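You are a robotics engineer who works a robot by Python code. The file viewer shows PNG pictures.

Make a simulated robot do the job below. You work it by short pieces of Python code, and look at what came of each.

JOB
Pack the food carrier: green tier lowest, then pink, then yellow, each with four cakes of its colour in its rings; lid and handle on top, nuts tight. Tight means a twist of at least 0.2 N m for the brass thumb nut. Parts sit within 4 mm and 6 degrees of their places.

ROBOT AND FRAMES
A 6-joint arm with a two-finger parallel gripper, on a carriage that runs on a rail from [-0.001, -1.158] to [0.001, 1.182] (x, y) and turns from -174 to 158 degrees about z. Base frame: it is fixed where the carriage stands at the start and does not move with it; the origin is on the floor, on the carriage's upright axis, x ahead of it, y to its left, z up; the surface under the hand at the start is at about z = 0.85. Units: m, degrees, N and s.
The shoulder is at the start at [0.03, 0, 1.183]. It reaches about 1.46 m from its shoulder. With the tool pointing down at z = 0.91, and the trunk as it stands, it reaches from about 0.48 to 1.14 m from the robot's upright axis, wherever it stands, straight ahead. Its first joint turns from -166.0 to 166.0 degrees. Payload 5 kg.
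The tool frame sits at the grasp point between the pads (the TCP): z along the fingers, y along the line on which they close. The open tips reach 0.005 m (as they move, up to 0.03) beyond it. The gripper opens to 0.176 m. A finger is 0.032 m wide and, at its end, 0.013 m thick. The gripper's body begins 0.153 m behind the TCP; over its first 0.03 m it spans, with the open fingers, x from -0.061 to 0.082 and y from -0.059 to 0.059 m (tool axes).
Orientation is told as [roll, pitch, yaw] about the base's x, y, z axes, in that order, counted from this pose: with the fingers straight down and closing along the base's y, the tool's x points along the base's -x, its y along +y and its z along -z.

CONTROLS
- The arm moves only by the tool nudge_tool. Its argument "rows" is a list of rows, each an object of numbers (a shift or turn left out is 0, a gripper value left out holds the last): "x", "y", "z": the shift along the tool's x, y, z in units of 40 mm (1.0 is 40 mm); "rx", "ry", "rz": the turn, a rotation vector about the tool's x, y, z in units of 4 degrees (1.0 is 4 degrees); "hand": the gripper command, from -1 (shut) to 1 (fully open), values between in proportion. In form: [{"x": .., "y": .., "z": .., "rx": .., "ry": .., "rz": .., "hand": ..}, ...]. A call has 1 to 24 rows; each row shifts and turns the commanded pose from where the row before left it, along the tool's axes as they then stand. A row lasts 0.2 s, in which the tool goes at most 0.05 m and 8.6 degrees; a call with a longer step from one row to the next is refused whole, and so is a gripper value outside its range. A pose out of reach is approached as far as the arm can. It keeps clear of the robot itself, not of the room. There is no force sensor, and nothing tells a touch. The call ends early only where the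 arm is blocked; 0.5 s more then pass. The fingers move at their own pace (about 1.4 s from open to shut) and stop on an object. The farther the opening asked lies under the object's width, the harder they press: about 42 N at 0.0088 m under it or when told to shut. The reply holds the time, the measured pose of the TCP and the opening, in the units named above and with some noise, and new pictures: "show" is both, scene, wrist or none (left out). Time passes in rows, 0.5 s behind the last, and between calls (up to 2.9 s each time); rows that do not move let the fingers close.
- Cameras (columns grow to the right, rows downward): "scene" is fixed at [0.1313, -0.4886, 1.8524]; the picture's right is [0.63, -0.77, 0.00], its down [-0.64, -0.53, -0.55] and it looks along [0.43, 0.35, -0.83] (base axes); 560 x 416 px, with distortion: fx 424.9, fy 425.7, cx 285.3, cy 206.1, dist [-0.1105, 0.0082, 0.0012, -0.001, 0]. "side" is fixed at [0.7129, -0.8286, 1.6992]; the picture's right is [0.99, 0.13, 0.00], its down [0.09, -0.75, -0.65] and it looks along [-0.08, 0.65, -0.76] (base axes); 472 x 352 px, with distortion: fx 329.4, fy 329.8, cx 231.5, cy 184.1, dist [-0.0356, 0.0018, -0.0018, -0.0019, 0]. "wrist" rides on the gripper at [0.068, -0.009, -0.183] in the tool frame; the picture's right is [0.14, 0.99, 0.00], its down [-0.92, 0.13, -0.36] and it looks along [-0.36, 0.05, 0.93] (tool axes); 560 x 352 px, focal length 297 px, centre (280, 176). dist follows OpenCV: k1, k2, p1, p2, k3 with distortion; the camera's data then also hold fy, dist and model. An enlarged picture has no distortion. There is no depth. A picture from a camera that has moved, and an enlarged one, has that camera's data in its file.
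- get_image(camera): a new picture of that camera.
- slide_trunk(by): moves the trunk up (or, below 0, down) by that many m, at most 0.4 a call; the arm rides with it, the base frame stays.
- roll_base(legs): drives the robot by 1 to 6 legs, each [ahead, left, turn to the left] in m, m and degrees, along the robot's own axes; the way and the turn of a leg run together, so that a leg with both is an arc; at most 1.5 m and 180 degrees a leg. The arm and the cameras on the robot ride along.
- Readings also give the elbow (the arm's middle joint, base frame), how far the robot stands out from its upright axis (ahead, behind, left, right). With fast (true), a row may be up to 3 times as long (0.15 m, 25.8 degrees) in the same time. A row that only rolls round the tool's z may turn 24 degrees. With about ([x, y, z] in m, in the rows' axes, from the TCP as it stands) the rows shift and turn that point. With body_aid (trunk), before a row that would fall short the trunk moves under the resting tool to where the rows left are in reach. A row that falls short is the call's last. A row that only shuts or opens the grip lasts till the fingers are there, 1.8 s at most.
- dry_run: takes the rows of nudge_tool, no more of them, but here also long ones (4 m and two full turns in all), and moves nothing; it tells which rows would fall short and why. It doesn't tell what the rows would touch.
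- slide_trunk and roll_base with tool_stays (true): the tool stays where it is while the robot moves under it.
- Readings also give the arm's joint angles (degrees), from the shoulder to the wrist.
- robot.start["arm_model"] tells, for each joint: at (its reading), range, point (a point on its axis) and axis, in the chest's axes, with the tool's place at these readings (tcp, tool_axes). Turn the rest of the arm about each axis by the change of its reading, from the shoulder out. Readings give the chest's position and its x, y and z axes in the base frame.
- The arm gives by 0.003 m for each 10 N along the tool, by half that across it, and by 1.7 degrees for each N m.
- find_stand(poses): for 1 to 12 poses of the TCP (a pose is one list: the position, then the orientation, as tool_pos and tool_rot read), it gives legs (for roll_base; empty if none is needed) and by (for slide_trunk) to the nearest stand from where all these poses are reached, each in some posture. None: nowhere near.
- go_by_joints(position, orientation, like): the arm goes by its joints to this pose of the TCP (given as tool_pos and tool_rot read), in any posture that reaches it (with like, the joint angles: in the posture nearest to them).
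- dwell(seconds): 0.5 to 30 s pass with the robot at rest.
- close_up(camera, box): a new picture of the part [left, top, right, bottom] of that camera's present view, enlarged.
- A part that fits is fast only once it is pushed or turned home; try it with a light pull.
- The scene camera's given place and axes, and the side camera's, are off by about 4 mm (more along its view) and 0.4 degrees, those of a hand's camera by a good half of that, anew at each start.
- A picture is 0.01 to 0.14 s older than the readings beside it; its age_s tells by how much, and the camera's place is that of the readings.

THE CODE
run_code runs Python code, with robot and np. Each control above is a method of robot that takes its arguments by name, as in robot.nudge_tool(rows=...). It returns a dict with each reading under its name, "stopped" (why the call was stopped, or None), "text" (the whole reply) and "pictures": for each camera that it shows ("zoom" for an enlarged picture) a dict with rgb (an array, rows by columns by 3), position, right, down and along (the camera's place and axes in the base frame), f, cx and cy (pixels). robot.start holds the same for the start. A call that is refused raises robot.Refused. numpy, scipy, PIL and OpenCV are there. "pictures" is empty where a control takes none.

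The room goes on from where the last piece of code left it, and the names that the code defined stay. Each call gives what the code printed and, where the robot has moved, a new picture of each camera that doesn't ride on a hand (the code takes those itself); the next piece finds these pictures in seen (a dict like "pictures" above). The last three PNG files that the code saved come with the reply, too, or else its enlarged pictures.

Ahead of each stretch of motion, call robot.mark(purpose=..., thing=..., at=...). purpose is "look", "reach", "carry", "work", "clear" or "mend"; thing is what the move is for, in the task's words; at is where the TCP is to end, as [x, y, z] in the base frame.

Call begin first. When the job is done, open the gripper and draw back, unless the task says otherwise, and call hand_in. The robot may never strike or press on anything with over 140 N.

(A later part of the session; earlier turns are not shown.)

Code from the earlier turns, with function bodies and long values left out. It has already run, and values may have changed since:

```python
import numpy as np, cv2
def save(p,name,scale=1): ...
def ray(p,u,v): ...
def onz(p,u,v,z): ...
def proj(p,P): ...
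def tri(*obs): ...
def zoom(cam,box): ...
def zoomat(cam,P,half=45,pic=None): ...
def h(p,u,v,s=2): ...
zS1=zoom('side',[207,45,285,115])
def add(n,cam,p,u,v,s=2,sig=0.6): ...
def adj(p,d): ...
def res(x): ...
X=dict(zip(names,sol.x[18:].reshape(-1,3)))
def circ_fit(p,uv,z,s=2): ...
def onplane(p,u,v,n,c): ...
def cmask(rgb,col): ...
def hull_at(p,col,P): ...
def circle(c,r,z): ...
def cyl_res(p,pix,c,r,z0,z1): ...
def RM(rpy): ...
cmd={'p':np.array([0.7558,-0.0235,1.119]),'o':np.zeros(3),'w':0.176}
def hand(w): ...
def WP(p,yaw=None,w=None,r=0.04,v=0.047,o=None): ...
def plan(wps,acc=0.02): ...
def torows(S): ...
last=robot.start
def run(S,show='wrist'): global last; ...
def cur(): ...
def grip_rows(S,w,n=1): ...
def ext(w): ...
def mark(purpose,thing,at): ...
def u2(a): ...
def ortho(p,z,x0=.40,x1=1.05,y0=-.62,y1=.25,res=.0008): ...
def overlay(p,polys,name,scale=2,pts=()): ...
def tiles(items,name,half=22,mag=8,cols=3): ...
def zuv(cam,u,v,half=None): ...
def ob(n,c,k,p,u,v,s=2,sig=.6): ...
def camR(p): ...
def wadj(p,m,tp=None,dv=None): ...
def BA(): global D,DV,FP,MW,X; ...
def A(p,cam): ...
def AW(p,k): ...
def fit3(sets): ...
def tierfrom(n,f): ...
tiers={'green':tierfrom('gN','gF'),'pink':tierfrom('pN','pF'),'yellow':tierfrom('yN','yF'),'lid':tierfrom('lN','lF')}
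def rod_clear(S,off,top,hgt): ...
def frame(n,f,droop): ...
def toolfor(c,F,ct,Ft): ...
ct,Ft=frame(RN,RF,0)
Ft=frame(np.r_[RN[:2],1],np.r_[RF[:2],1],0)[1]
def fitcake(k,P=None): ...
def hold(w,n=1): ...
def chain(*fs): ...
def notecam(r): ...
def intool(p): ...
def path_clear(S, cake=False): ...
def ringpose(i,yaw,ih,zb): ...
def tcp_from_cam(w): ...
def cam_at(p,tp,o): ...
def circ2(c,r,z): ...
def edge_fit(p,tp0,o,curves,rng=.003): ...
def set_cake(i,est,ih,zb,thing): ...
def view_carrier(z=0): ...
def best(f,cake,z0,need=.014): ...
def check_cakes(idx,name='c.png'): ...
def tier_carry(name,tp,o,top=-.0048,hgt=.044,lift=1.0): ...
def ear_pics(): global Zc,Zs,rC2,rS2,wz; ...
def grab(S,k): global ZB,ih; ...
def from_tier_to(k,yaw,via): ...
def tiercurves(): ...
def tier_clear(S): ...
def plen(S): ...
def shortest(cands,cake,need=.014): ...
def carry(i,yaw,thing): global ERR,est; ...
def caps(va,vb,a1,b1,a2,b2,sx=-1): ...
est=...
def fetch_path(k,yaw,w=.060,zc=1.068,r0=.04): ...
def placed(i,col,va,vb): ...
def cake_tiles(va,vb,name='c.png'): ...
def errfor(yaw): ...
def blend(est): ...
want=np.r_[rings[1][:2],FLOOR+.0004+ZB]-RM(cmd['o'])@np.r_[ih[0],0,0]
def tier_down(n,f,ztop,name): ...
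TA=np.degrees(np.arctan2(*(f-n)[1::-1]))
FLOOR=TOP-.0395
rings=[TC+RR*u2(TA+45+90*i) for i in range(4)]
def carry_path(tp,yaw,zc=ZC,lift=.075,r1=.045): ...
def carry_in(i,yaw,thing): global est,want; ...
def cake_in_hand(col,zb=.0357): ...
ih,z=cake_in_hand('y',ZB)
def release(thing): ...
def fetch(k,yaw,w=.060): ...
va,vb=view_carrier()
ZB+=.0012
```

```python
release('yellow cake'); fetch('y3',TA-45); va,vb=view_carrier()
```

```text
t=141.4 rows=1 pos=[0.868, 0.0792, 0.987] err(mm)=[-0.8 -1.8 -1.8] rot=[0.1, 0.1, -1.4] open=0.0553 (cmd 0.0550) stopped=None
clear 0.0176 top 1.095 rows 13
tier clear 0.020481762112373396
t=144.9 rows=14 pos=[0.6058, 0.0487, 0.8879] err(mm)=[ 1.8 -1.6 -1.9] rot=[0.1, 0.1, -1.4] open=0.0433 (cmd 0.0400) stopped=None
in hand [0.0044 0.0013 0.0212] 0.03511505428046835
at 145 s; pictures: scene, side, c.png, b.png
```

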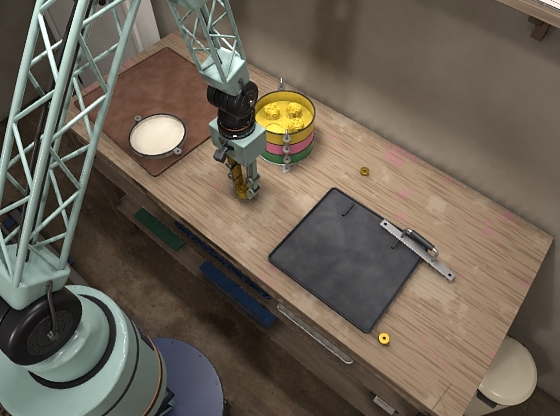

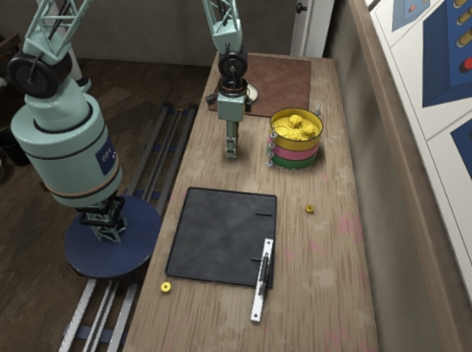

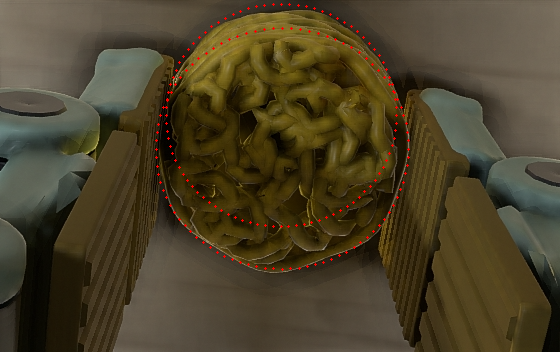

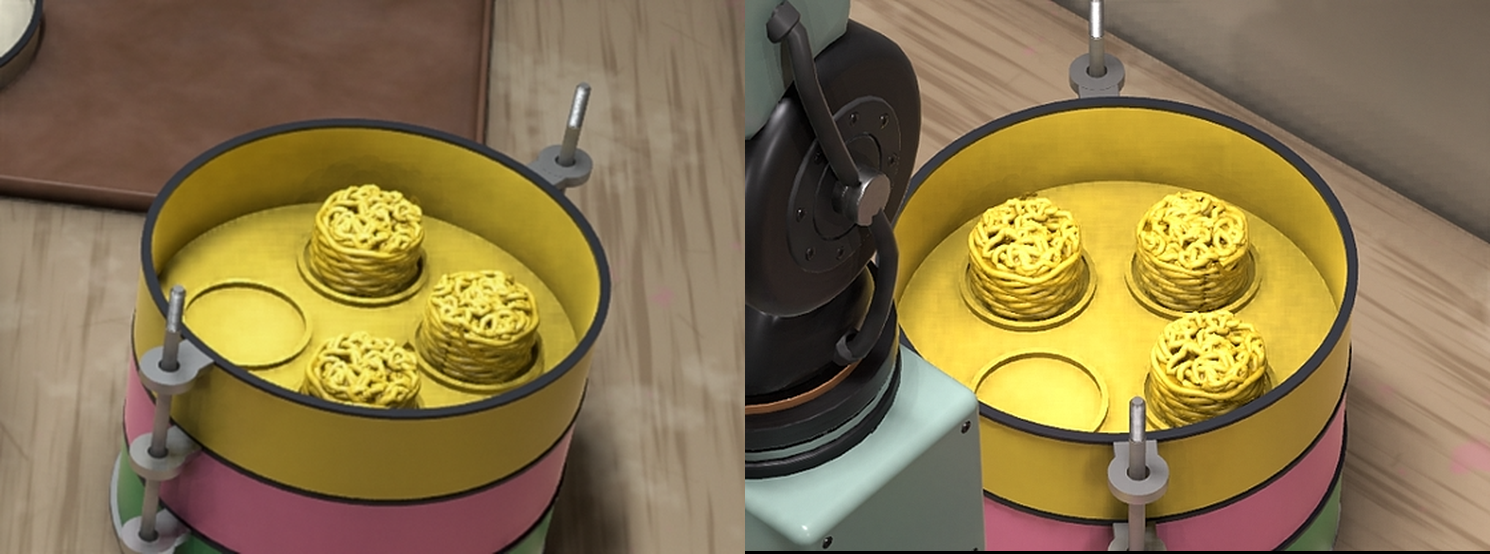

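```python
ih[0]=.0036; ZB+=.0012
def carry_in(i,yaw,thing):
    global est,want
    want=np.r_[rings[i][:2],FLOOR+.0006+ZB]-RM([0,0,yaw])@np.r_[ih[0],0,0]; tp=want-[.0010,-.0001,0]
    zmin=max(FLOOR+.04+.037+.025,1.03)
    c=[carry_path(tp,yaw,zc,lift,r1=r1) for zc in np.arange(zmin,1.115,.01) for lift in(.075,.11,.15) for r1 in(.025,.04)]
    S=shortest([S for S in c if tier_clear(S)>.016],True)
    print('tier clear',round(tier_clear(S),3))
    mark('carry',thing,tp); r=run(S); notecam(r)
    wz=zuv('wrist',283,176,280); e0=(np.array(r['tool_pos'])+tcp_from_cam(r['pictures']['wrist']))/2
    e2=edge_fit(wz,e0,cmd['o'],tiercurves()); e3=e2+RM(cmd['o'])@[0,.0012,0]
    print('off: readings',np.round((e0-want)*1000,1),'edge',np.round((e3-want)*1000,1))
    est=(e0+2*e3)/3
    overlay(cam_at(wz,e2,cmd['o']),[c[::3] for c in tiercurves()],'a.png',2)
carry_in(1,TA-45,'yellow cake'); va,vb=view_carrier()
zL2=zoom('scene',[112,100,205,170]); overlay(A(zL2,'scene'),[circle(tiers['lid'][0],.0905,.8755),circle(tiers['lid'][0],.087,.8615),circle(tiers['lid'][0],.0895,.8575)],'c.png',pts=[X['lN'],X['lF']])
```

```text
clear 0.0162 top 1.082 rows 14
tier clear 0.041
t=148.2 rows=14 pos=[0.779, 0.0822, 0.9858] err(mm)=[-0.2 -1.  -0.7] rot=[0.0, 0.1, -1.4] open=0.0433 (cmd 0.0400) stopped=None
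off: readings [-0.3 -0.8 -0.4] edge [-0.5 -0.7  0.2]
at 148 s; pictures: scene, side, a.png, b.png, c.png
```

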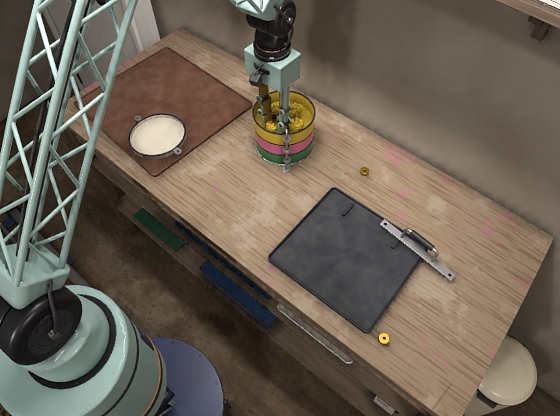

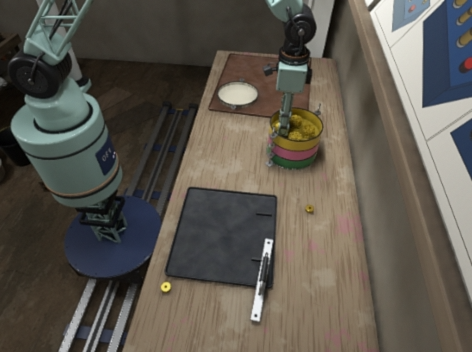

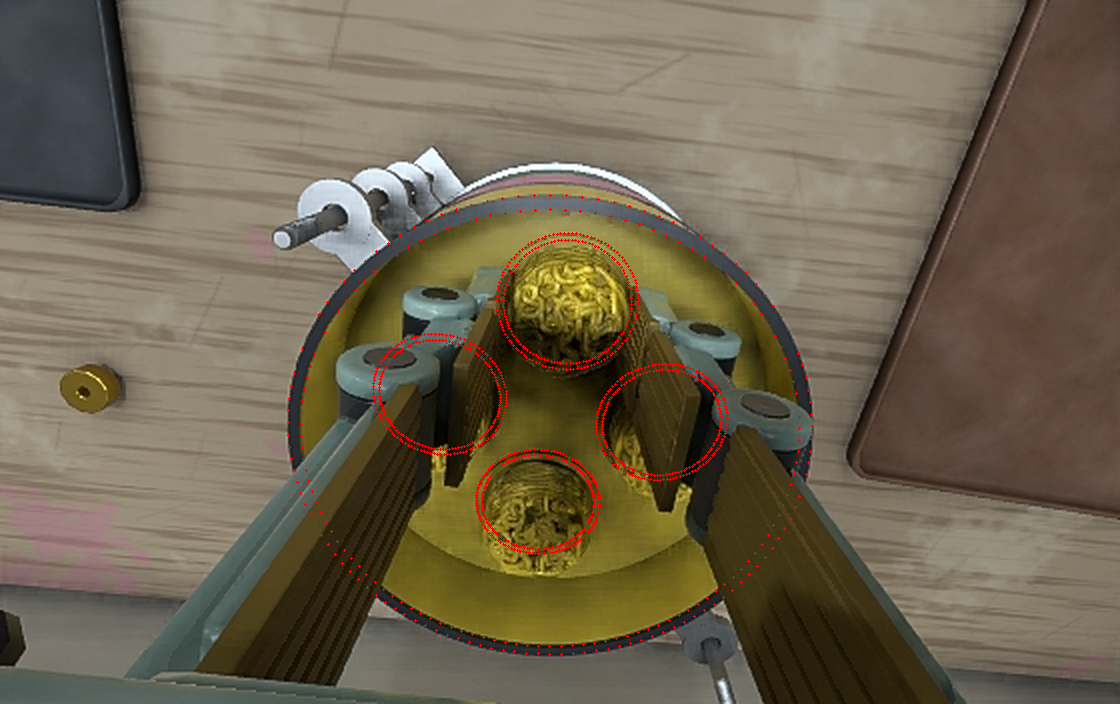

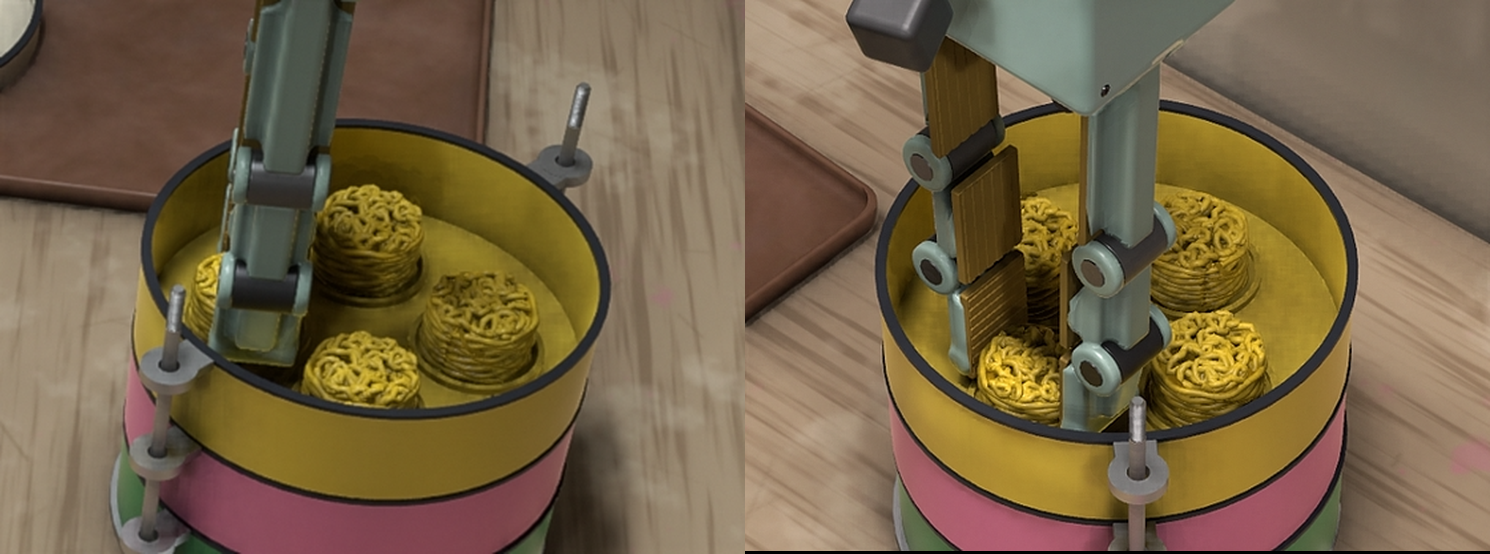

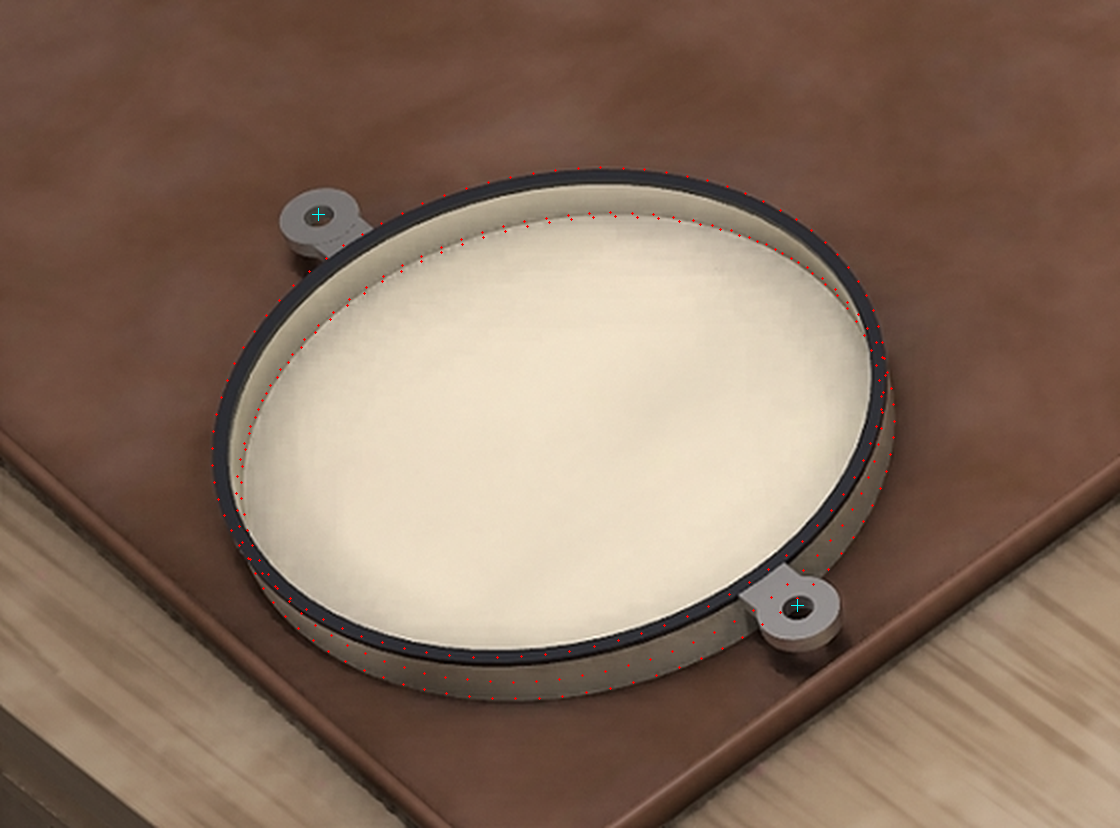

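```python
zl1=zoom('scene',[100,120,160,165]); zl2=zoom('side',[205,80,255,117]); save(zl1,'a.png',2); save(zl2,'b.png',2)
L2=A(zL2,'scene'); c,a=tiers['lid']
for z in (.86,.863,.866):
    for uv in [(0,440),(200,610),(440,820)]:
        P=onz(L2,uv[0]/2,uv[1]/2,z); print(z,P,(P-c)@u2(a+90))
print(onz(A(zS1,'side'),160/2,465/2,.863),onz(A(zS1,'side'),110/2,590/2,.863))
```

```text
0.86 [0.4882 0.5273 0.86  ] 0.10585988398933462
0.86 [0.4837 0.4357 0.86  ] 0.10445326514327445
0.86 [0.4773 0.3303 0.86  ] 0.10406714174916873
0.863 [0.4871 0.5242 0.863 ] 0.106745131262189
0.863 [0.4826 0.4329 0.863 ] 0.10534276344583064
0.863 [0.4762 0.3278 0.863 ] 0.10495780697908508
0.866 [0.4861 0.5211 0.866 ] 0.1076303785350435
0.866 [0.4816 0.4301 0.866 ] 0.10623226174838682
0.866 [0.4752 0.3254 0.866 ] 0.10584847220900143
[0.4825 0.4219 0.863 ] [0.476  0.3268 0.863 ]
at 148 s; pictures: a.png, b.png
```

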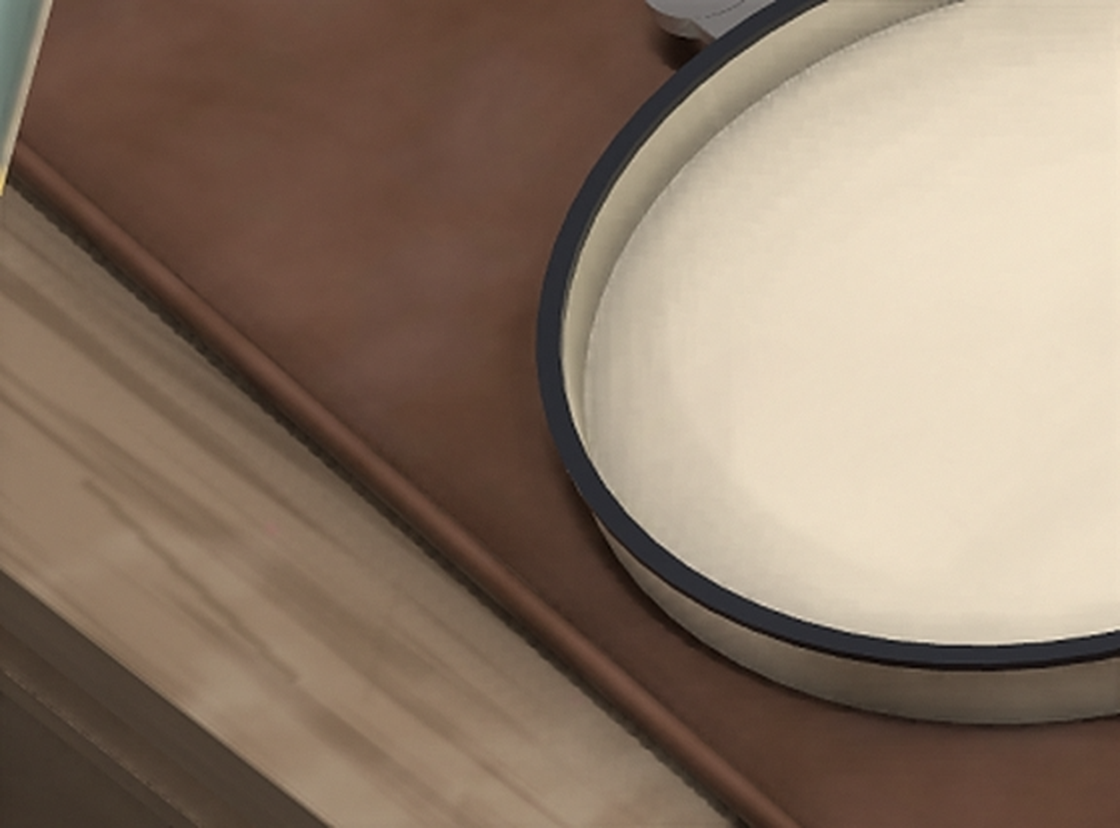

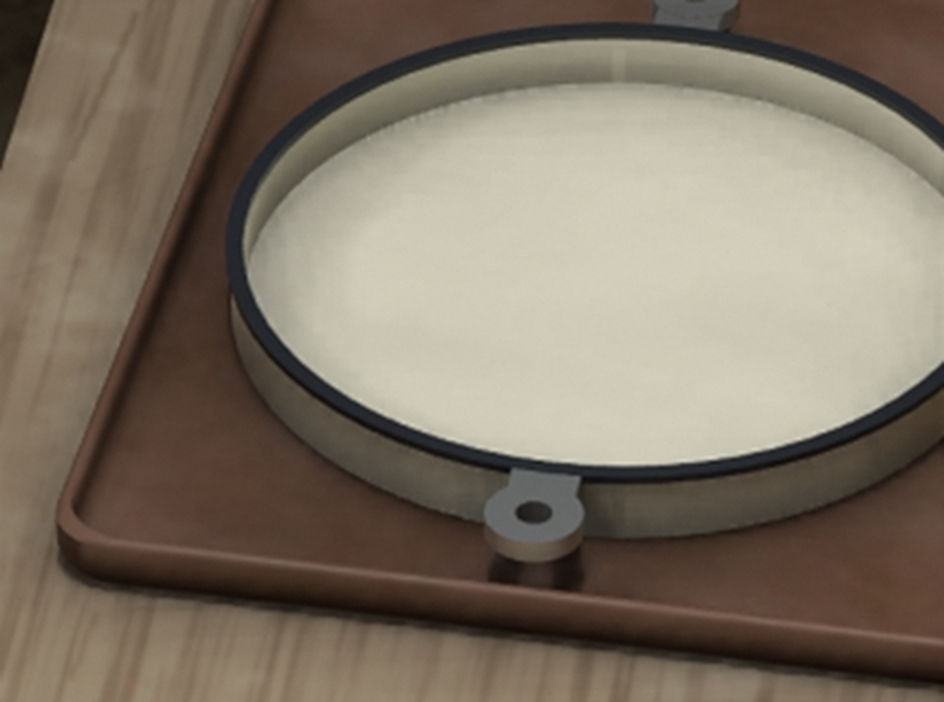

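```python
release('yellow cake')
c,a=tiers['lid']; gp=c+0.0878*u2(a-90); gp[2]=0.8917
g0=cmd['p'].copy(); y0=cmd['o'][2]; d=gp-g0; v=.049
def fl(zc):
    b=g0+d*.4
    return plan([WP([g0[0],g0[1],zc],r=.025,v=v),WP([b[0],b[1],zc],y0+(a-y0)*.4,.042,r=.07,v=v),WP([gp[0],gp[1],gp[2]+.08],a,.019,r=.04,v=.04),WP(gp+[0,0,.02],v=.024,r=.005),WP(gp,v=.007)],acc=.018)
S=shortest([S for S in [fl(z) for z in np.arange(1.05,1.11,.01)] if tier_clear(S)>.012],False); print(robot.dry_run(rows=torows(S))['text'])
mark('reach','lid',gp)
r=run(grip_rows(S,0,2)); notecam(r)
va,vb=view_carrier(); cake_tiles(va,vb)
save(r['pictures']['wrist'],'a.png',2)
```

```text
t=148.7 rows=1 pos=[0.779, 0.0822, 0.9857] err(mm)=[-0.2 -1.  -0.8] rot=[0.0, 0.2, -1.4] open=0.0551 (cmd 0.0550) stopped=None
clear 0.0188 top 1.05 rows 19
every row is in reach
t=153.8 rows=21 pos=[0.6732, 0.3997, 0.8929] err(mm)=[-0.9 -0.7  1.2] rot=[0.3, 0.0, 86.0] open=0.0056 (cmd 0.0000) stopped=None
at 154 s; pictures: scene, side, b.png, c.png, a.png
```

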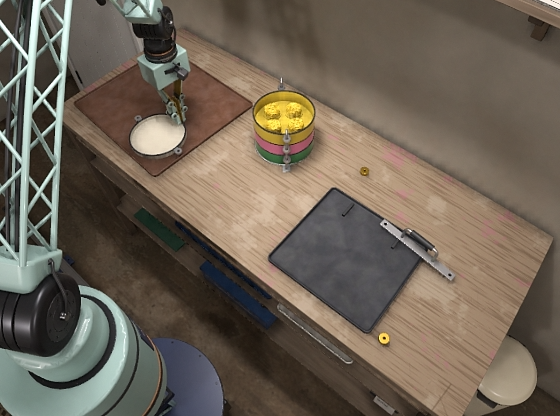

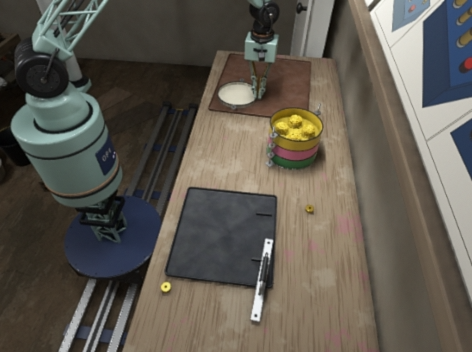

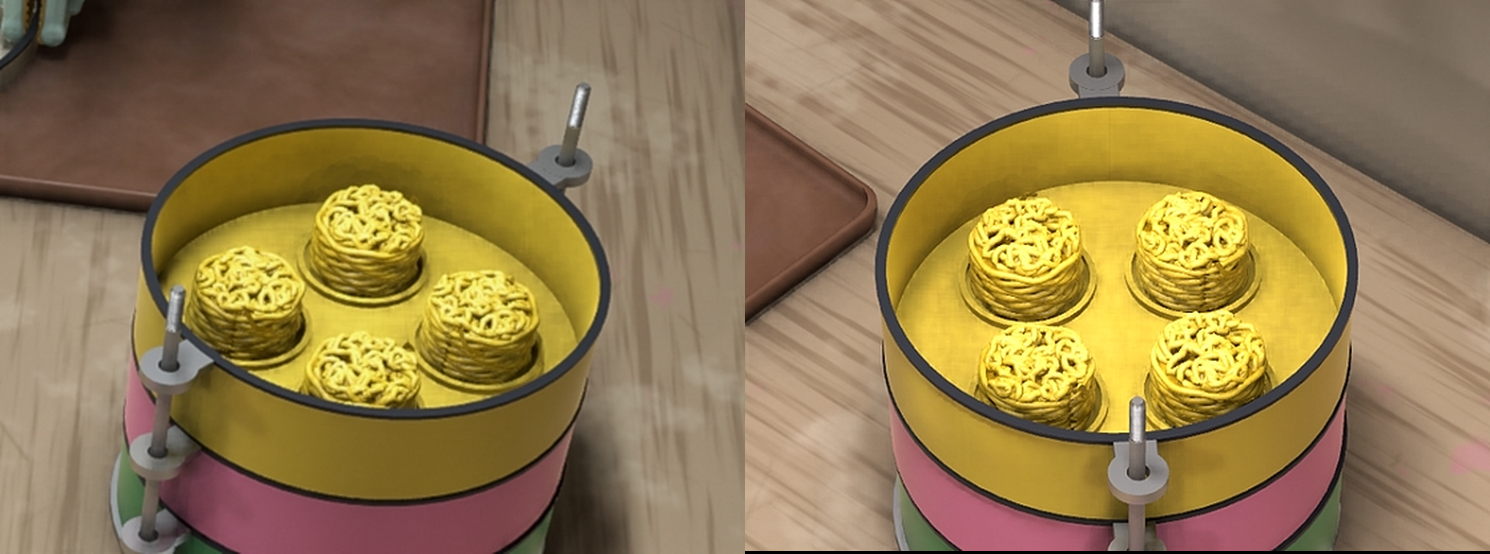

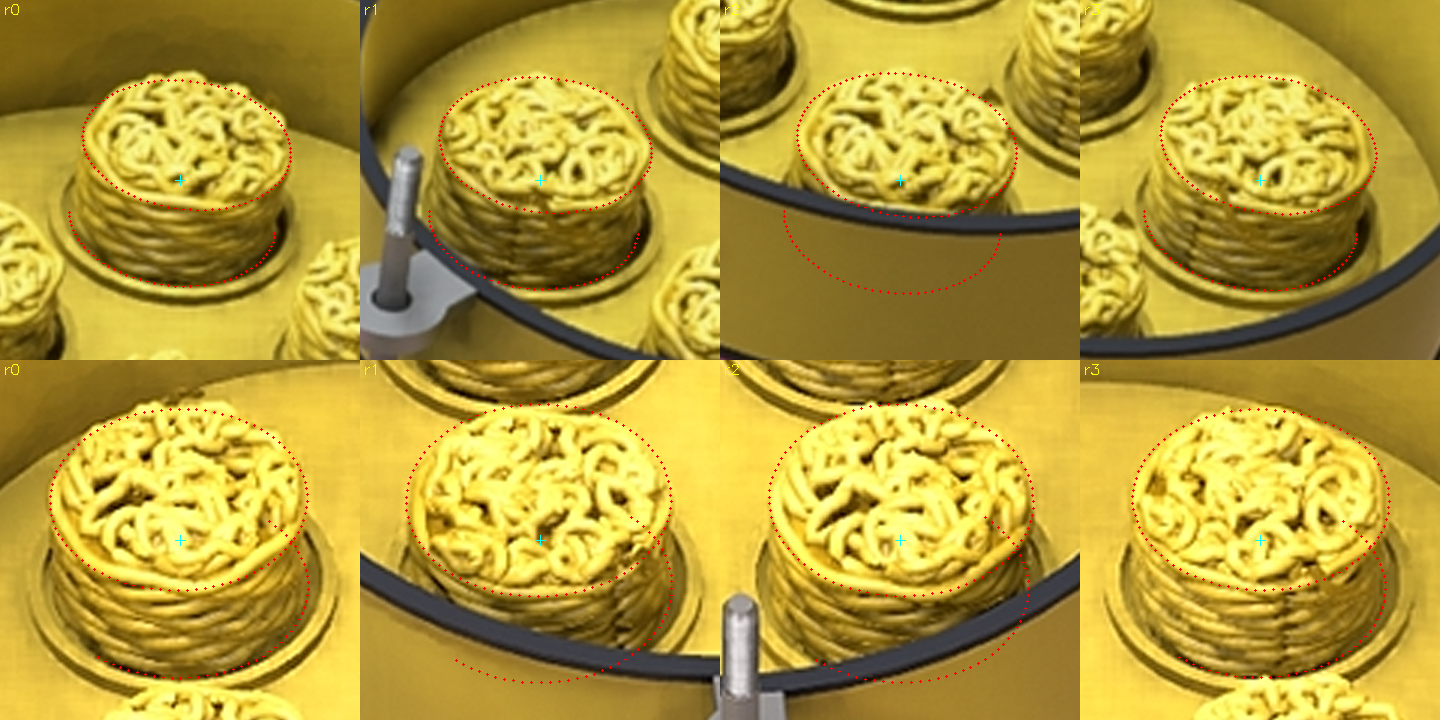

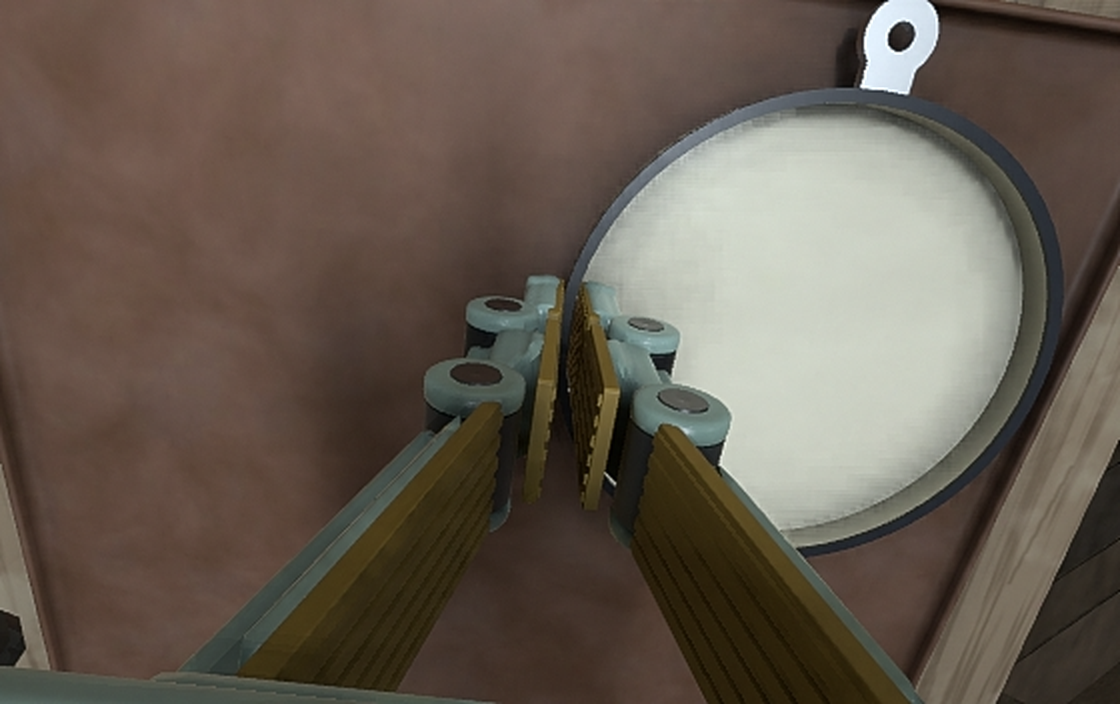

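```python
wz0=zuv('wrist',460,25,75)
mark('carry','lid',[0.884,0.018,1.025])
g0=cmd['p'].copy()
r=run(plan([WP(g0+[0,0,.07],v=.03)],acc=.012)); notecam(r)
c=g0+RM(cmd['o'])@[0,.088,0]+[0,0,.05]
zs=zoomat('side',c,42); zs2=zoomat('scene',c,50); save(zs,'a.png',2); save(zs2,'b.png',2); wz=zuv('wrist',460,25,75); save(r['pictures']['wrist'],'c.png',2)
```

```text
t=155.3 rows=5 pos=[0.6764, 0.3985, 0.9624] err(mm)=[ 2.3 -1.9  0.7] rot=[-0.1, 0.0, 86.1] open=0.0056 (cmd 0.0000) stopped=None
at 155 s; pictures: scene, side, a.png, b.png, c.png
```

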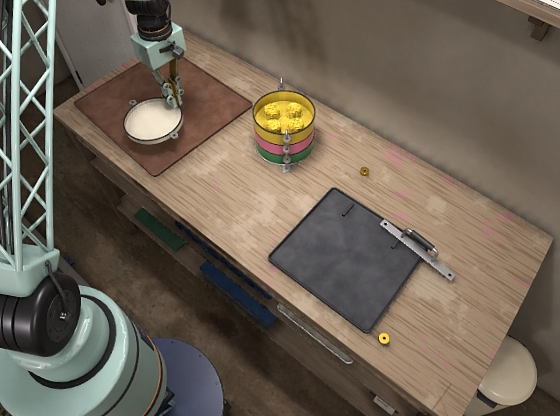

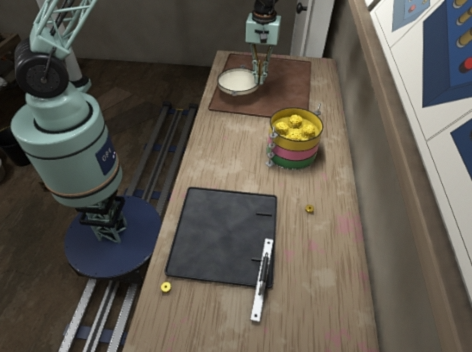

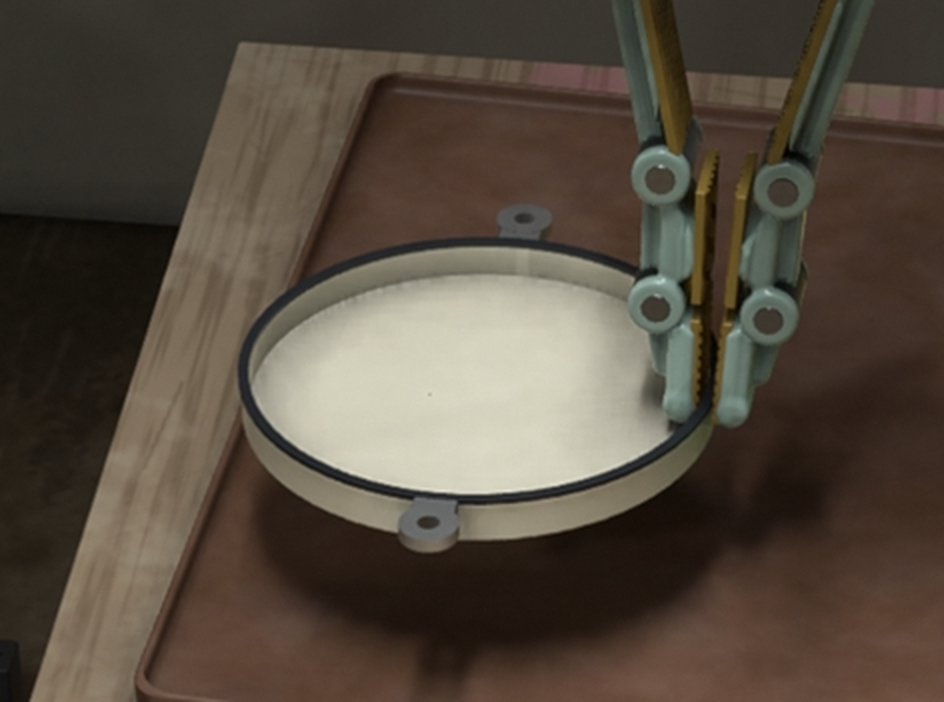

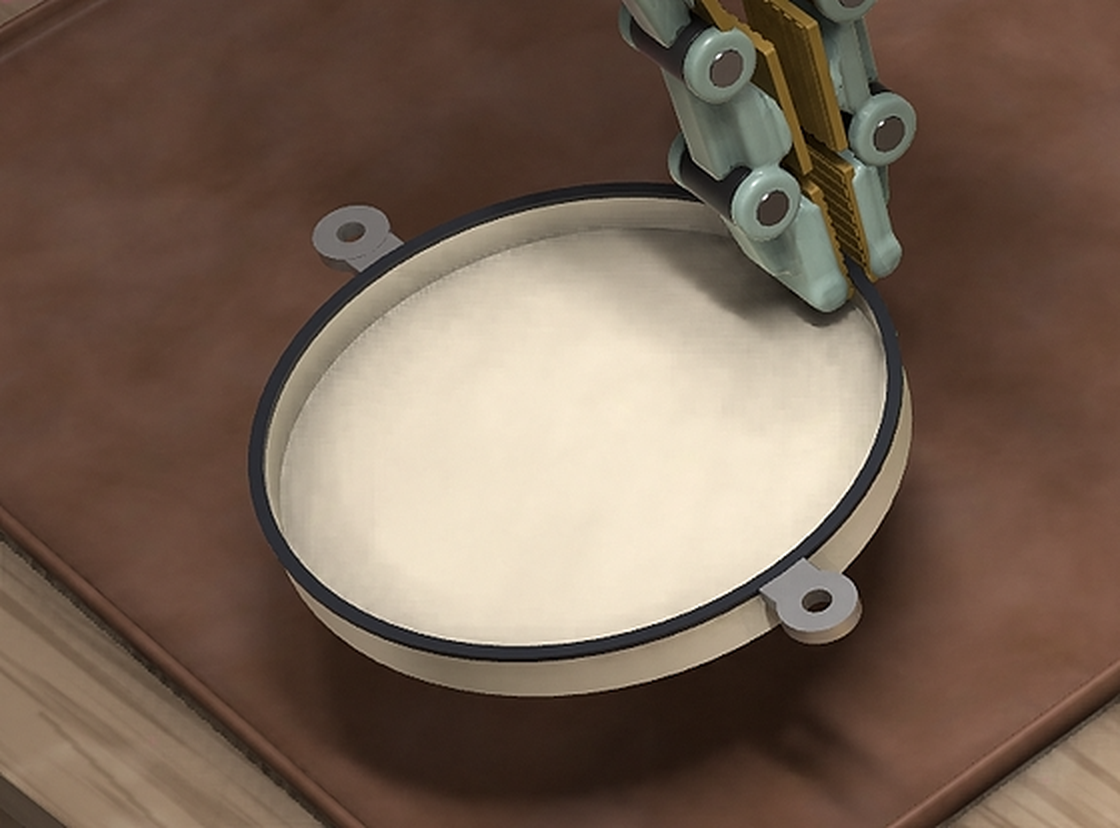

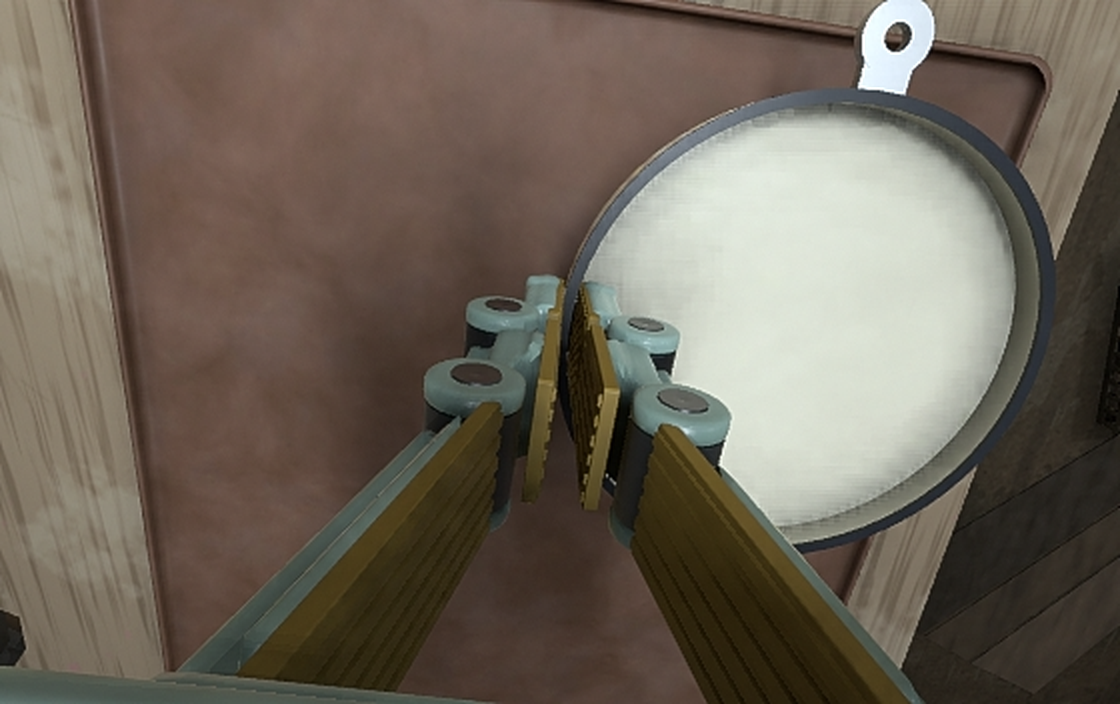

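```python
Zs=A(zs,'side');Zc=A(zs2,'scene')
n,e=tri(h(Zs,428,522),h(Zc,817,600)); f,e2=tri(h(Zs,524,218),h(Zc,351,231)); print(n,f,e,e2,np.linalg.norm(n-f))
a1=tri(h(Zs,656,307),h(Zc,772,206))[0]; a2=tri(h(Zs,768,319),h(Zc,889,131))[0]
tcp=(a1+a2)/2-RM(cmd['o'])@[.0161,0,-.0203]; print('tcp err',(tcp-cmd['p'])*1000)
err=((tcp-cmd['p'])*2+(np.array(last['tool_pos'])-cmd['p'])+(tcp_from_cam(last['pictures']['wrist'])-cmd['p']))/4; print(err*1000)
R=RM(cmd['o']); print(R.T@(n-cmd['p']-err),R.T@(f-cmd['p']-err))
c,F=frame(n-err,f-err,-1.3)   # gripped side is -ey here
p,o=toolfor(c,F,np.r_[ct[:2]-[.001,0],1.0375],Ft); print(p,o)
```

```text
[0.5832 0.3    0.9426] [0.596  0.5117 0.9425] [0.3, 0.3] [0.2, 0.2] 0.21203576145758682
tcp err [ 3.2985 -1.2234  1.3601]
[ 2.9253 -1.3595  1.0985]
[0.1049 0.0872 0.0202] [-0.1071  0.0882  0.0203]
[0.8813 0.0176 1.0557] [ 1.3002 -0.0297 43.2989]
at 155 s; pictures: none, as the robot has not moved
```

```python
g0=cmd['p'].copy(); d=p-g0; mid=g0+d*.35; zc=1.092
S=plan([WP([mid[0],mid[1],zc],o=cmd['o']+(o-cmd['o'])*.4,r=.06),WP([p[0],p[1],zc],o=o,r=.025,v=.04),WP(p,v=.01)],acc=.012)
print(rod_clear(S,.088,-.020,.018),path_clear(S),len(S)); print(robot.dry_run(rows=torows(S))['text'])
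assert rod_clear(S,.088,-.020,.018)>.01
r=run(S); notecam(r); ear_pics()
```

```text
0.010145723188841053 0.04951166354070197 17
every row is in reach
t=158.2 rows=16 pos=[0.8457, 0.0849, 1.0891] err(mm)=[-35.6  67.3  33.4] rot=[2.1, 0.5, 50.3] open=0.0059 (cmd 0.0000) stopped=stopped in row 13: the arm was blocked; the commanded pose is now the measured one
clock: 158.2
tool_pos: [0.8457, 0.0849, 1.0891]
tool_rot: [2.1, 0.5, 50.3]
opening: 0.0059
joint angles: [-5.5, 37.2, 0.0, 90.3, 1.5, 54.3, -45.6]
elbow: [0.4557, 0.0415, 1.6726]
joints allow a turn about the tool's z of: [210.0, -120.0]
trunk travel left (down, up): [-0.15, 0.2]
robot x, y, heading: [-0.007, 0.0004, 0.0]
stands out: [0.923, 0.247, 1.413, 1.388]
chest position: [0.0, 0.0012, 1.1823]
chest axes: [[1.0, 0.0008, 0.0], [-0.0008, 1.0, -0.0002], [0.0, 0.0002, 1.0]]
stopped in row 13: the arm was blocked; the commanded pose is now the measured one
Traceback (most recent call last):
  File "code74", line 6, in <module>
    r=run(S); notecam(r); ear_pics()
  File "code12", line 48, in run
    if last['stopped']: print(last['text']); raise RuntimeError('stopped')
                                             ^^^^^^^^^^^^^^^^^^^^^^^^^^^^^
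RuntimeError: stopped
at 158 s; pictures: scene, side
```

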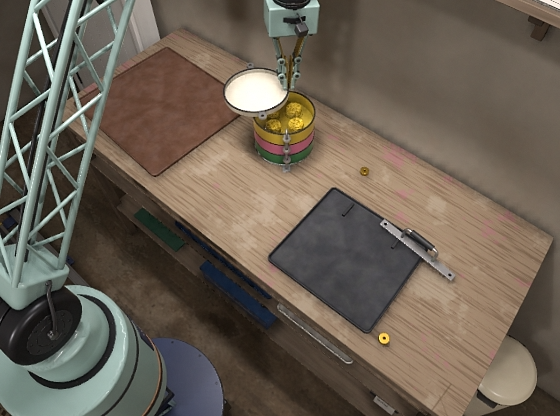

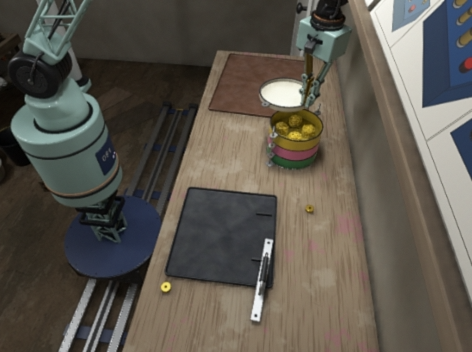

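```python
print(S[9:])
sc2=robot.get_image(camera='scene')['pictures']['scene']; sd2=robot.get_image(camera='side')['pictures']['side']
save(sd2,'a.png',3); save(sc2,'b.png',2); save(robot.get_image(camera='wrist')['pictures']['wrist'],'c.png',2)
```

```text
[[ 0.8037  0.1609  1.092   0.8509 -0.0194 58.1565  0.    ]
 [ 0.8223  0.1266  1.092   0.9585 -0.0219 54.599   0.    ]
 [ 0.8408  0.0923  1.092   1.066  -0.0243 51.0415  0.    ]
 [ 0.8594  0.058   1.092   1.1734 -0.0268 47.4893  0.    ]
 [ 0.8747  0.0298  1.0904  1.2619 -0.0288 44.5633  0.    ]
 [ 0.8809  0.0184  1.0754  1.2978 -0.0296 43.3769  0.    ]
 [ 0.8813  0.0176  1.064   1.3002 -0.0297 43.2989  0.    ]
 [ 0.8813  0.0176  1.0557  1.3002 -0.0297 43.2989  0.    ]]
at 158 s; pictures: a.png, b.png, c.png
```

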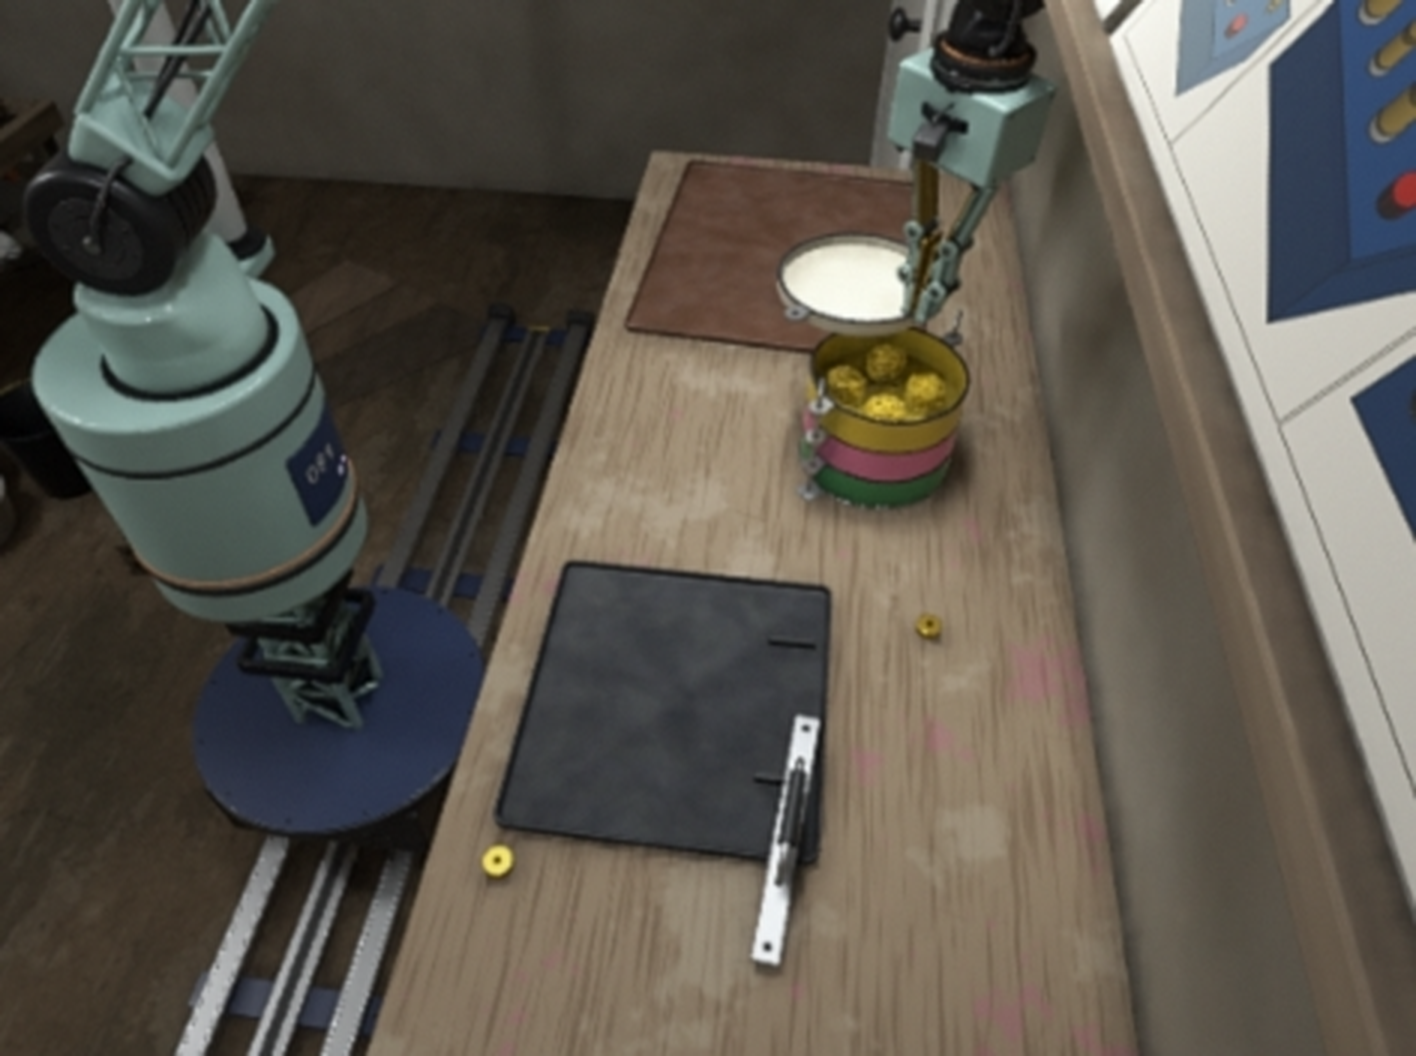

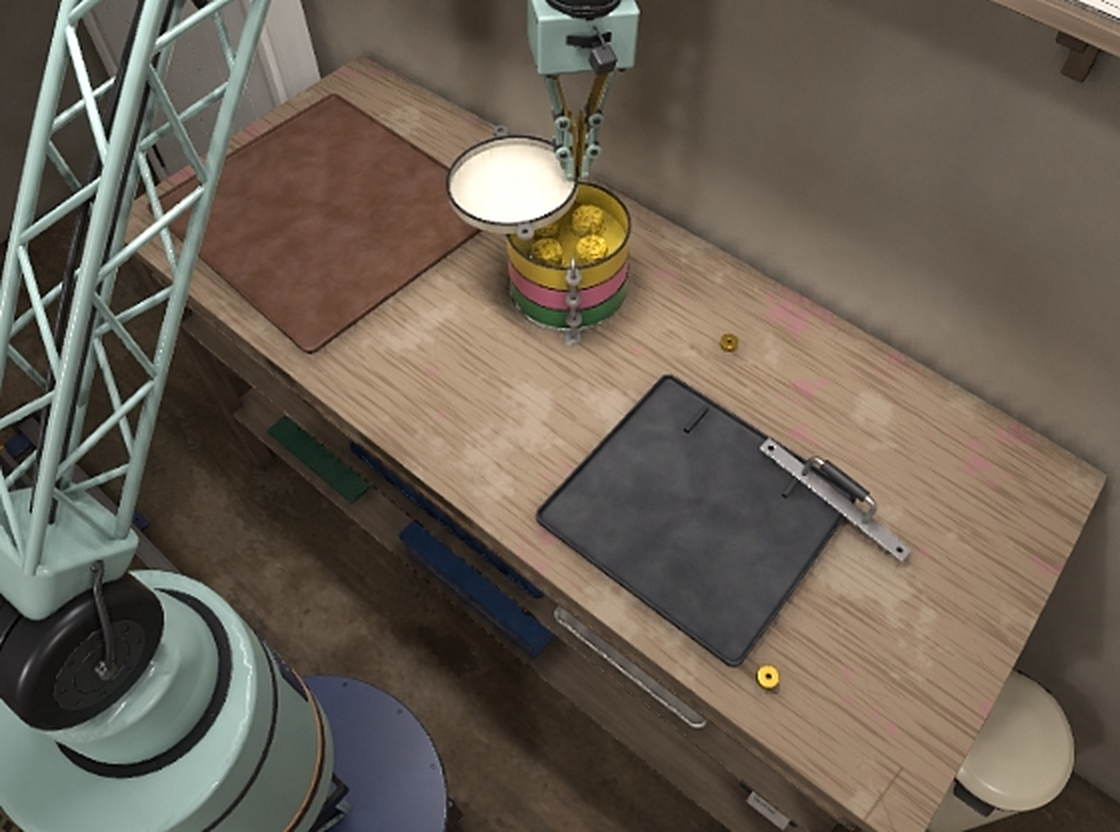

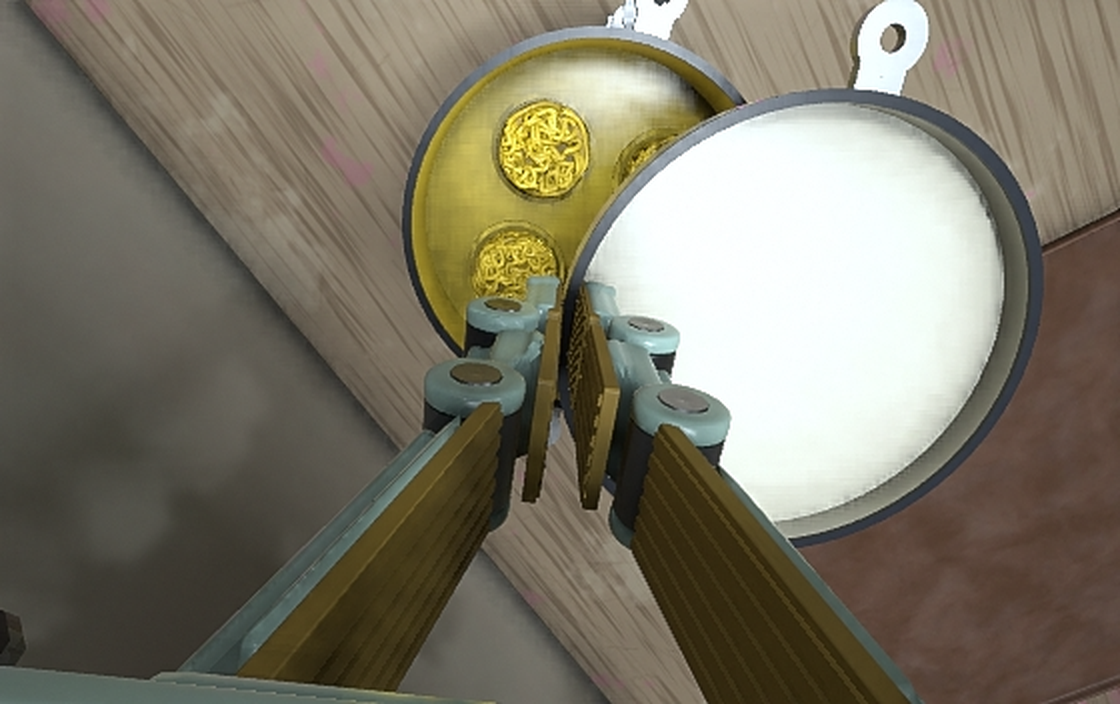

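```python
q1=zoom('side',[290,0,400,82]); q2=zoom('scene',[470,0,560,67]); q3=zoom('side',[380,200,472,352])
save(q1,'a.png',2); save(q2,'b.png',2); save(q3,'c.png',2)
```

```text
at 158 s; pictures: a.png, b.png, c.png
```

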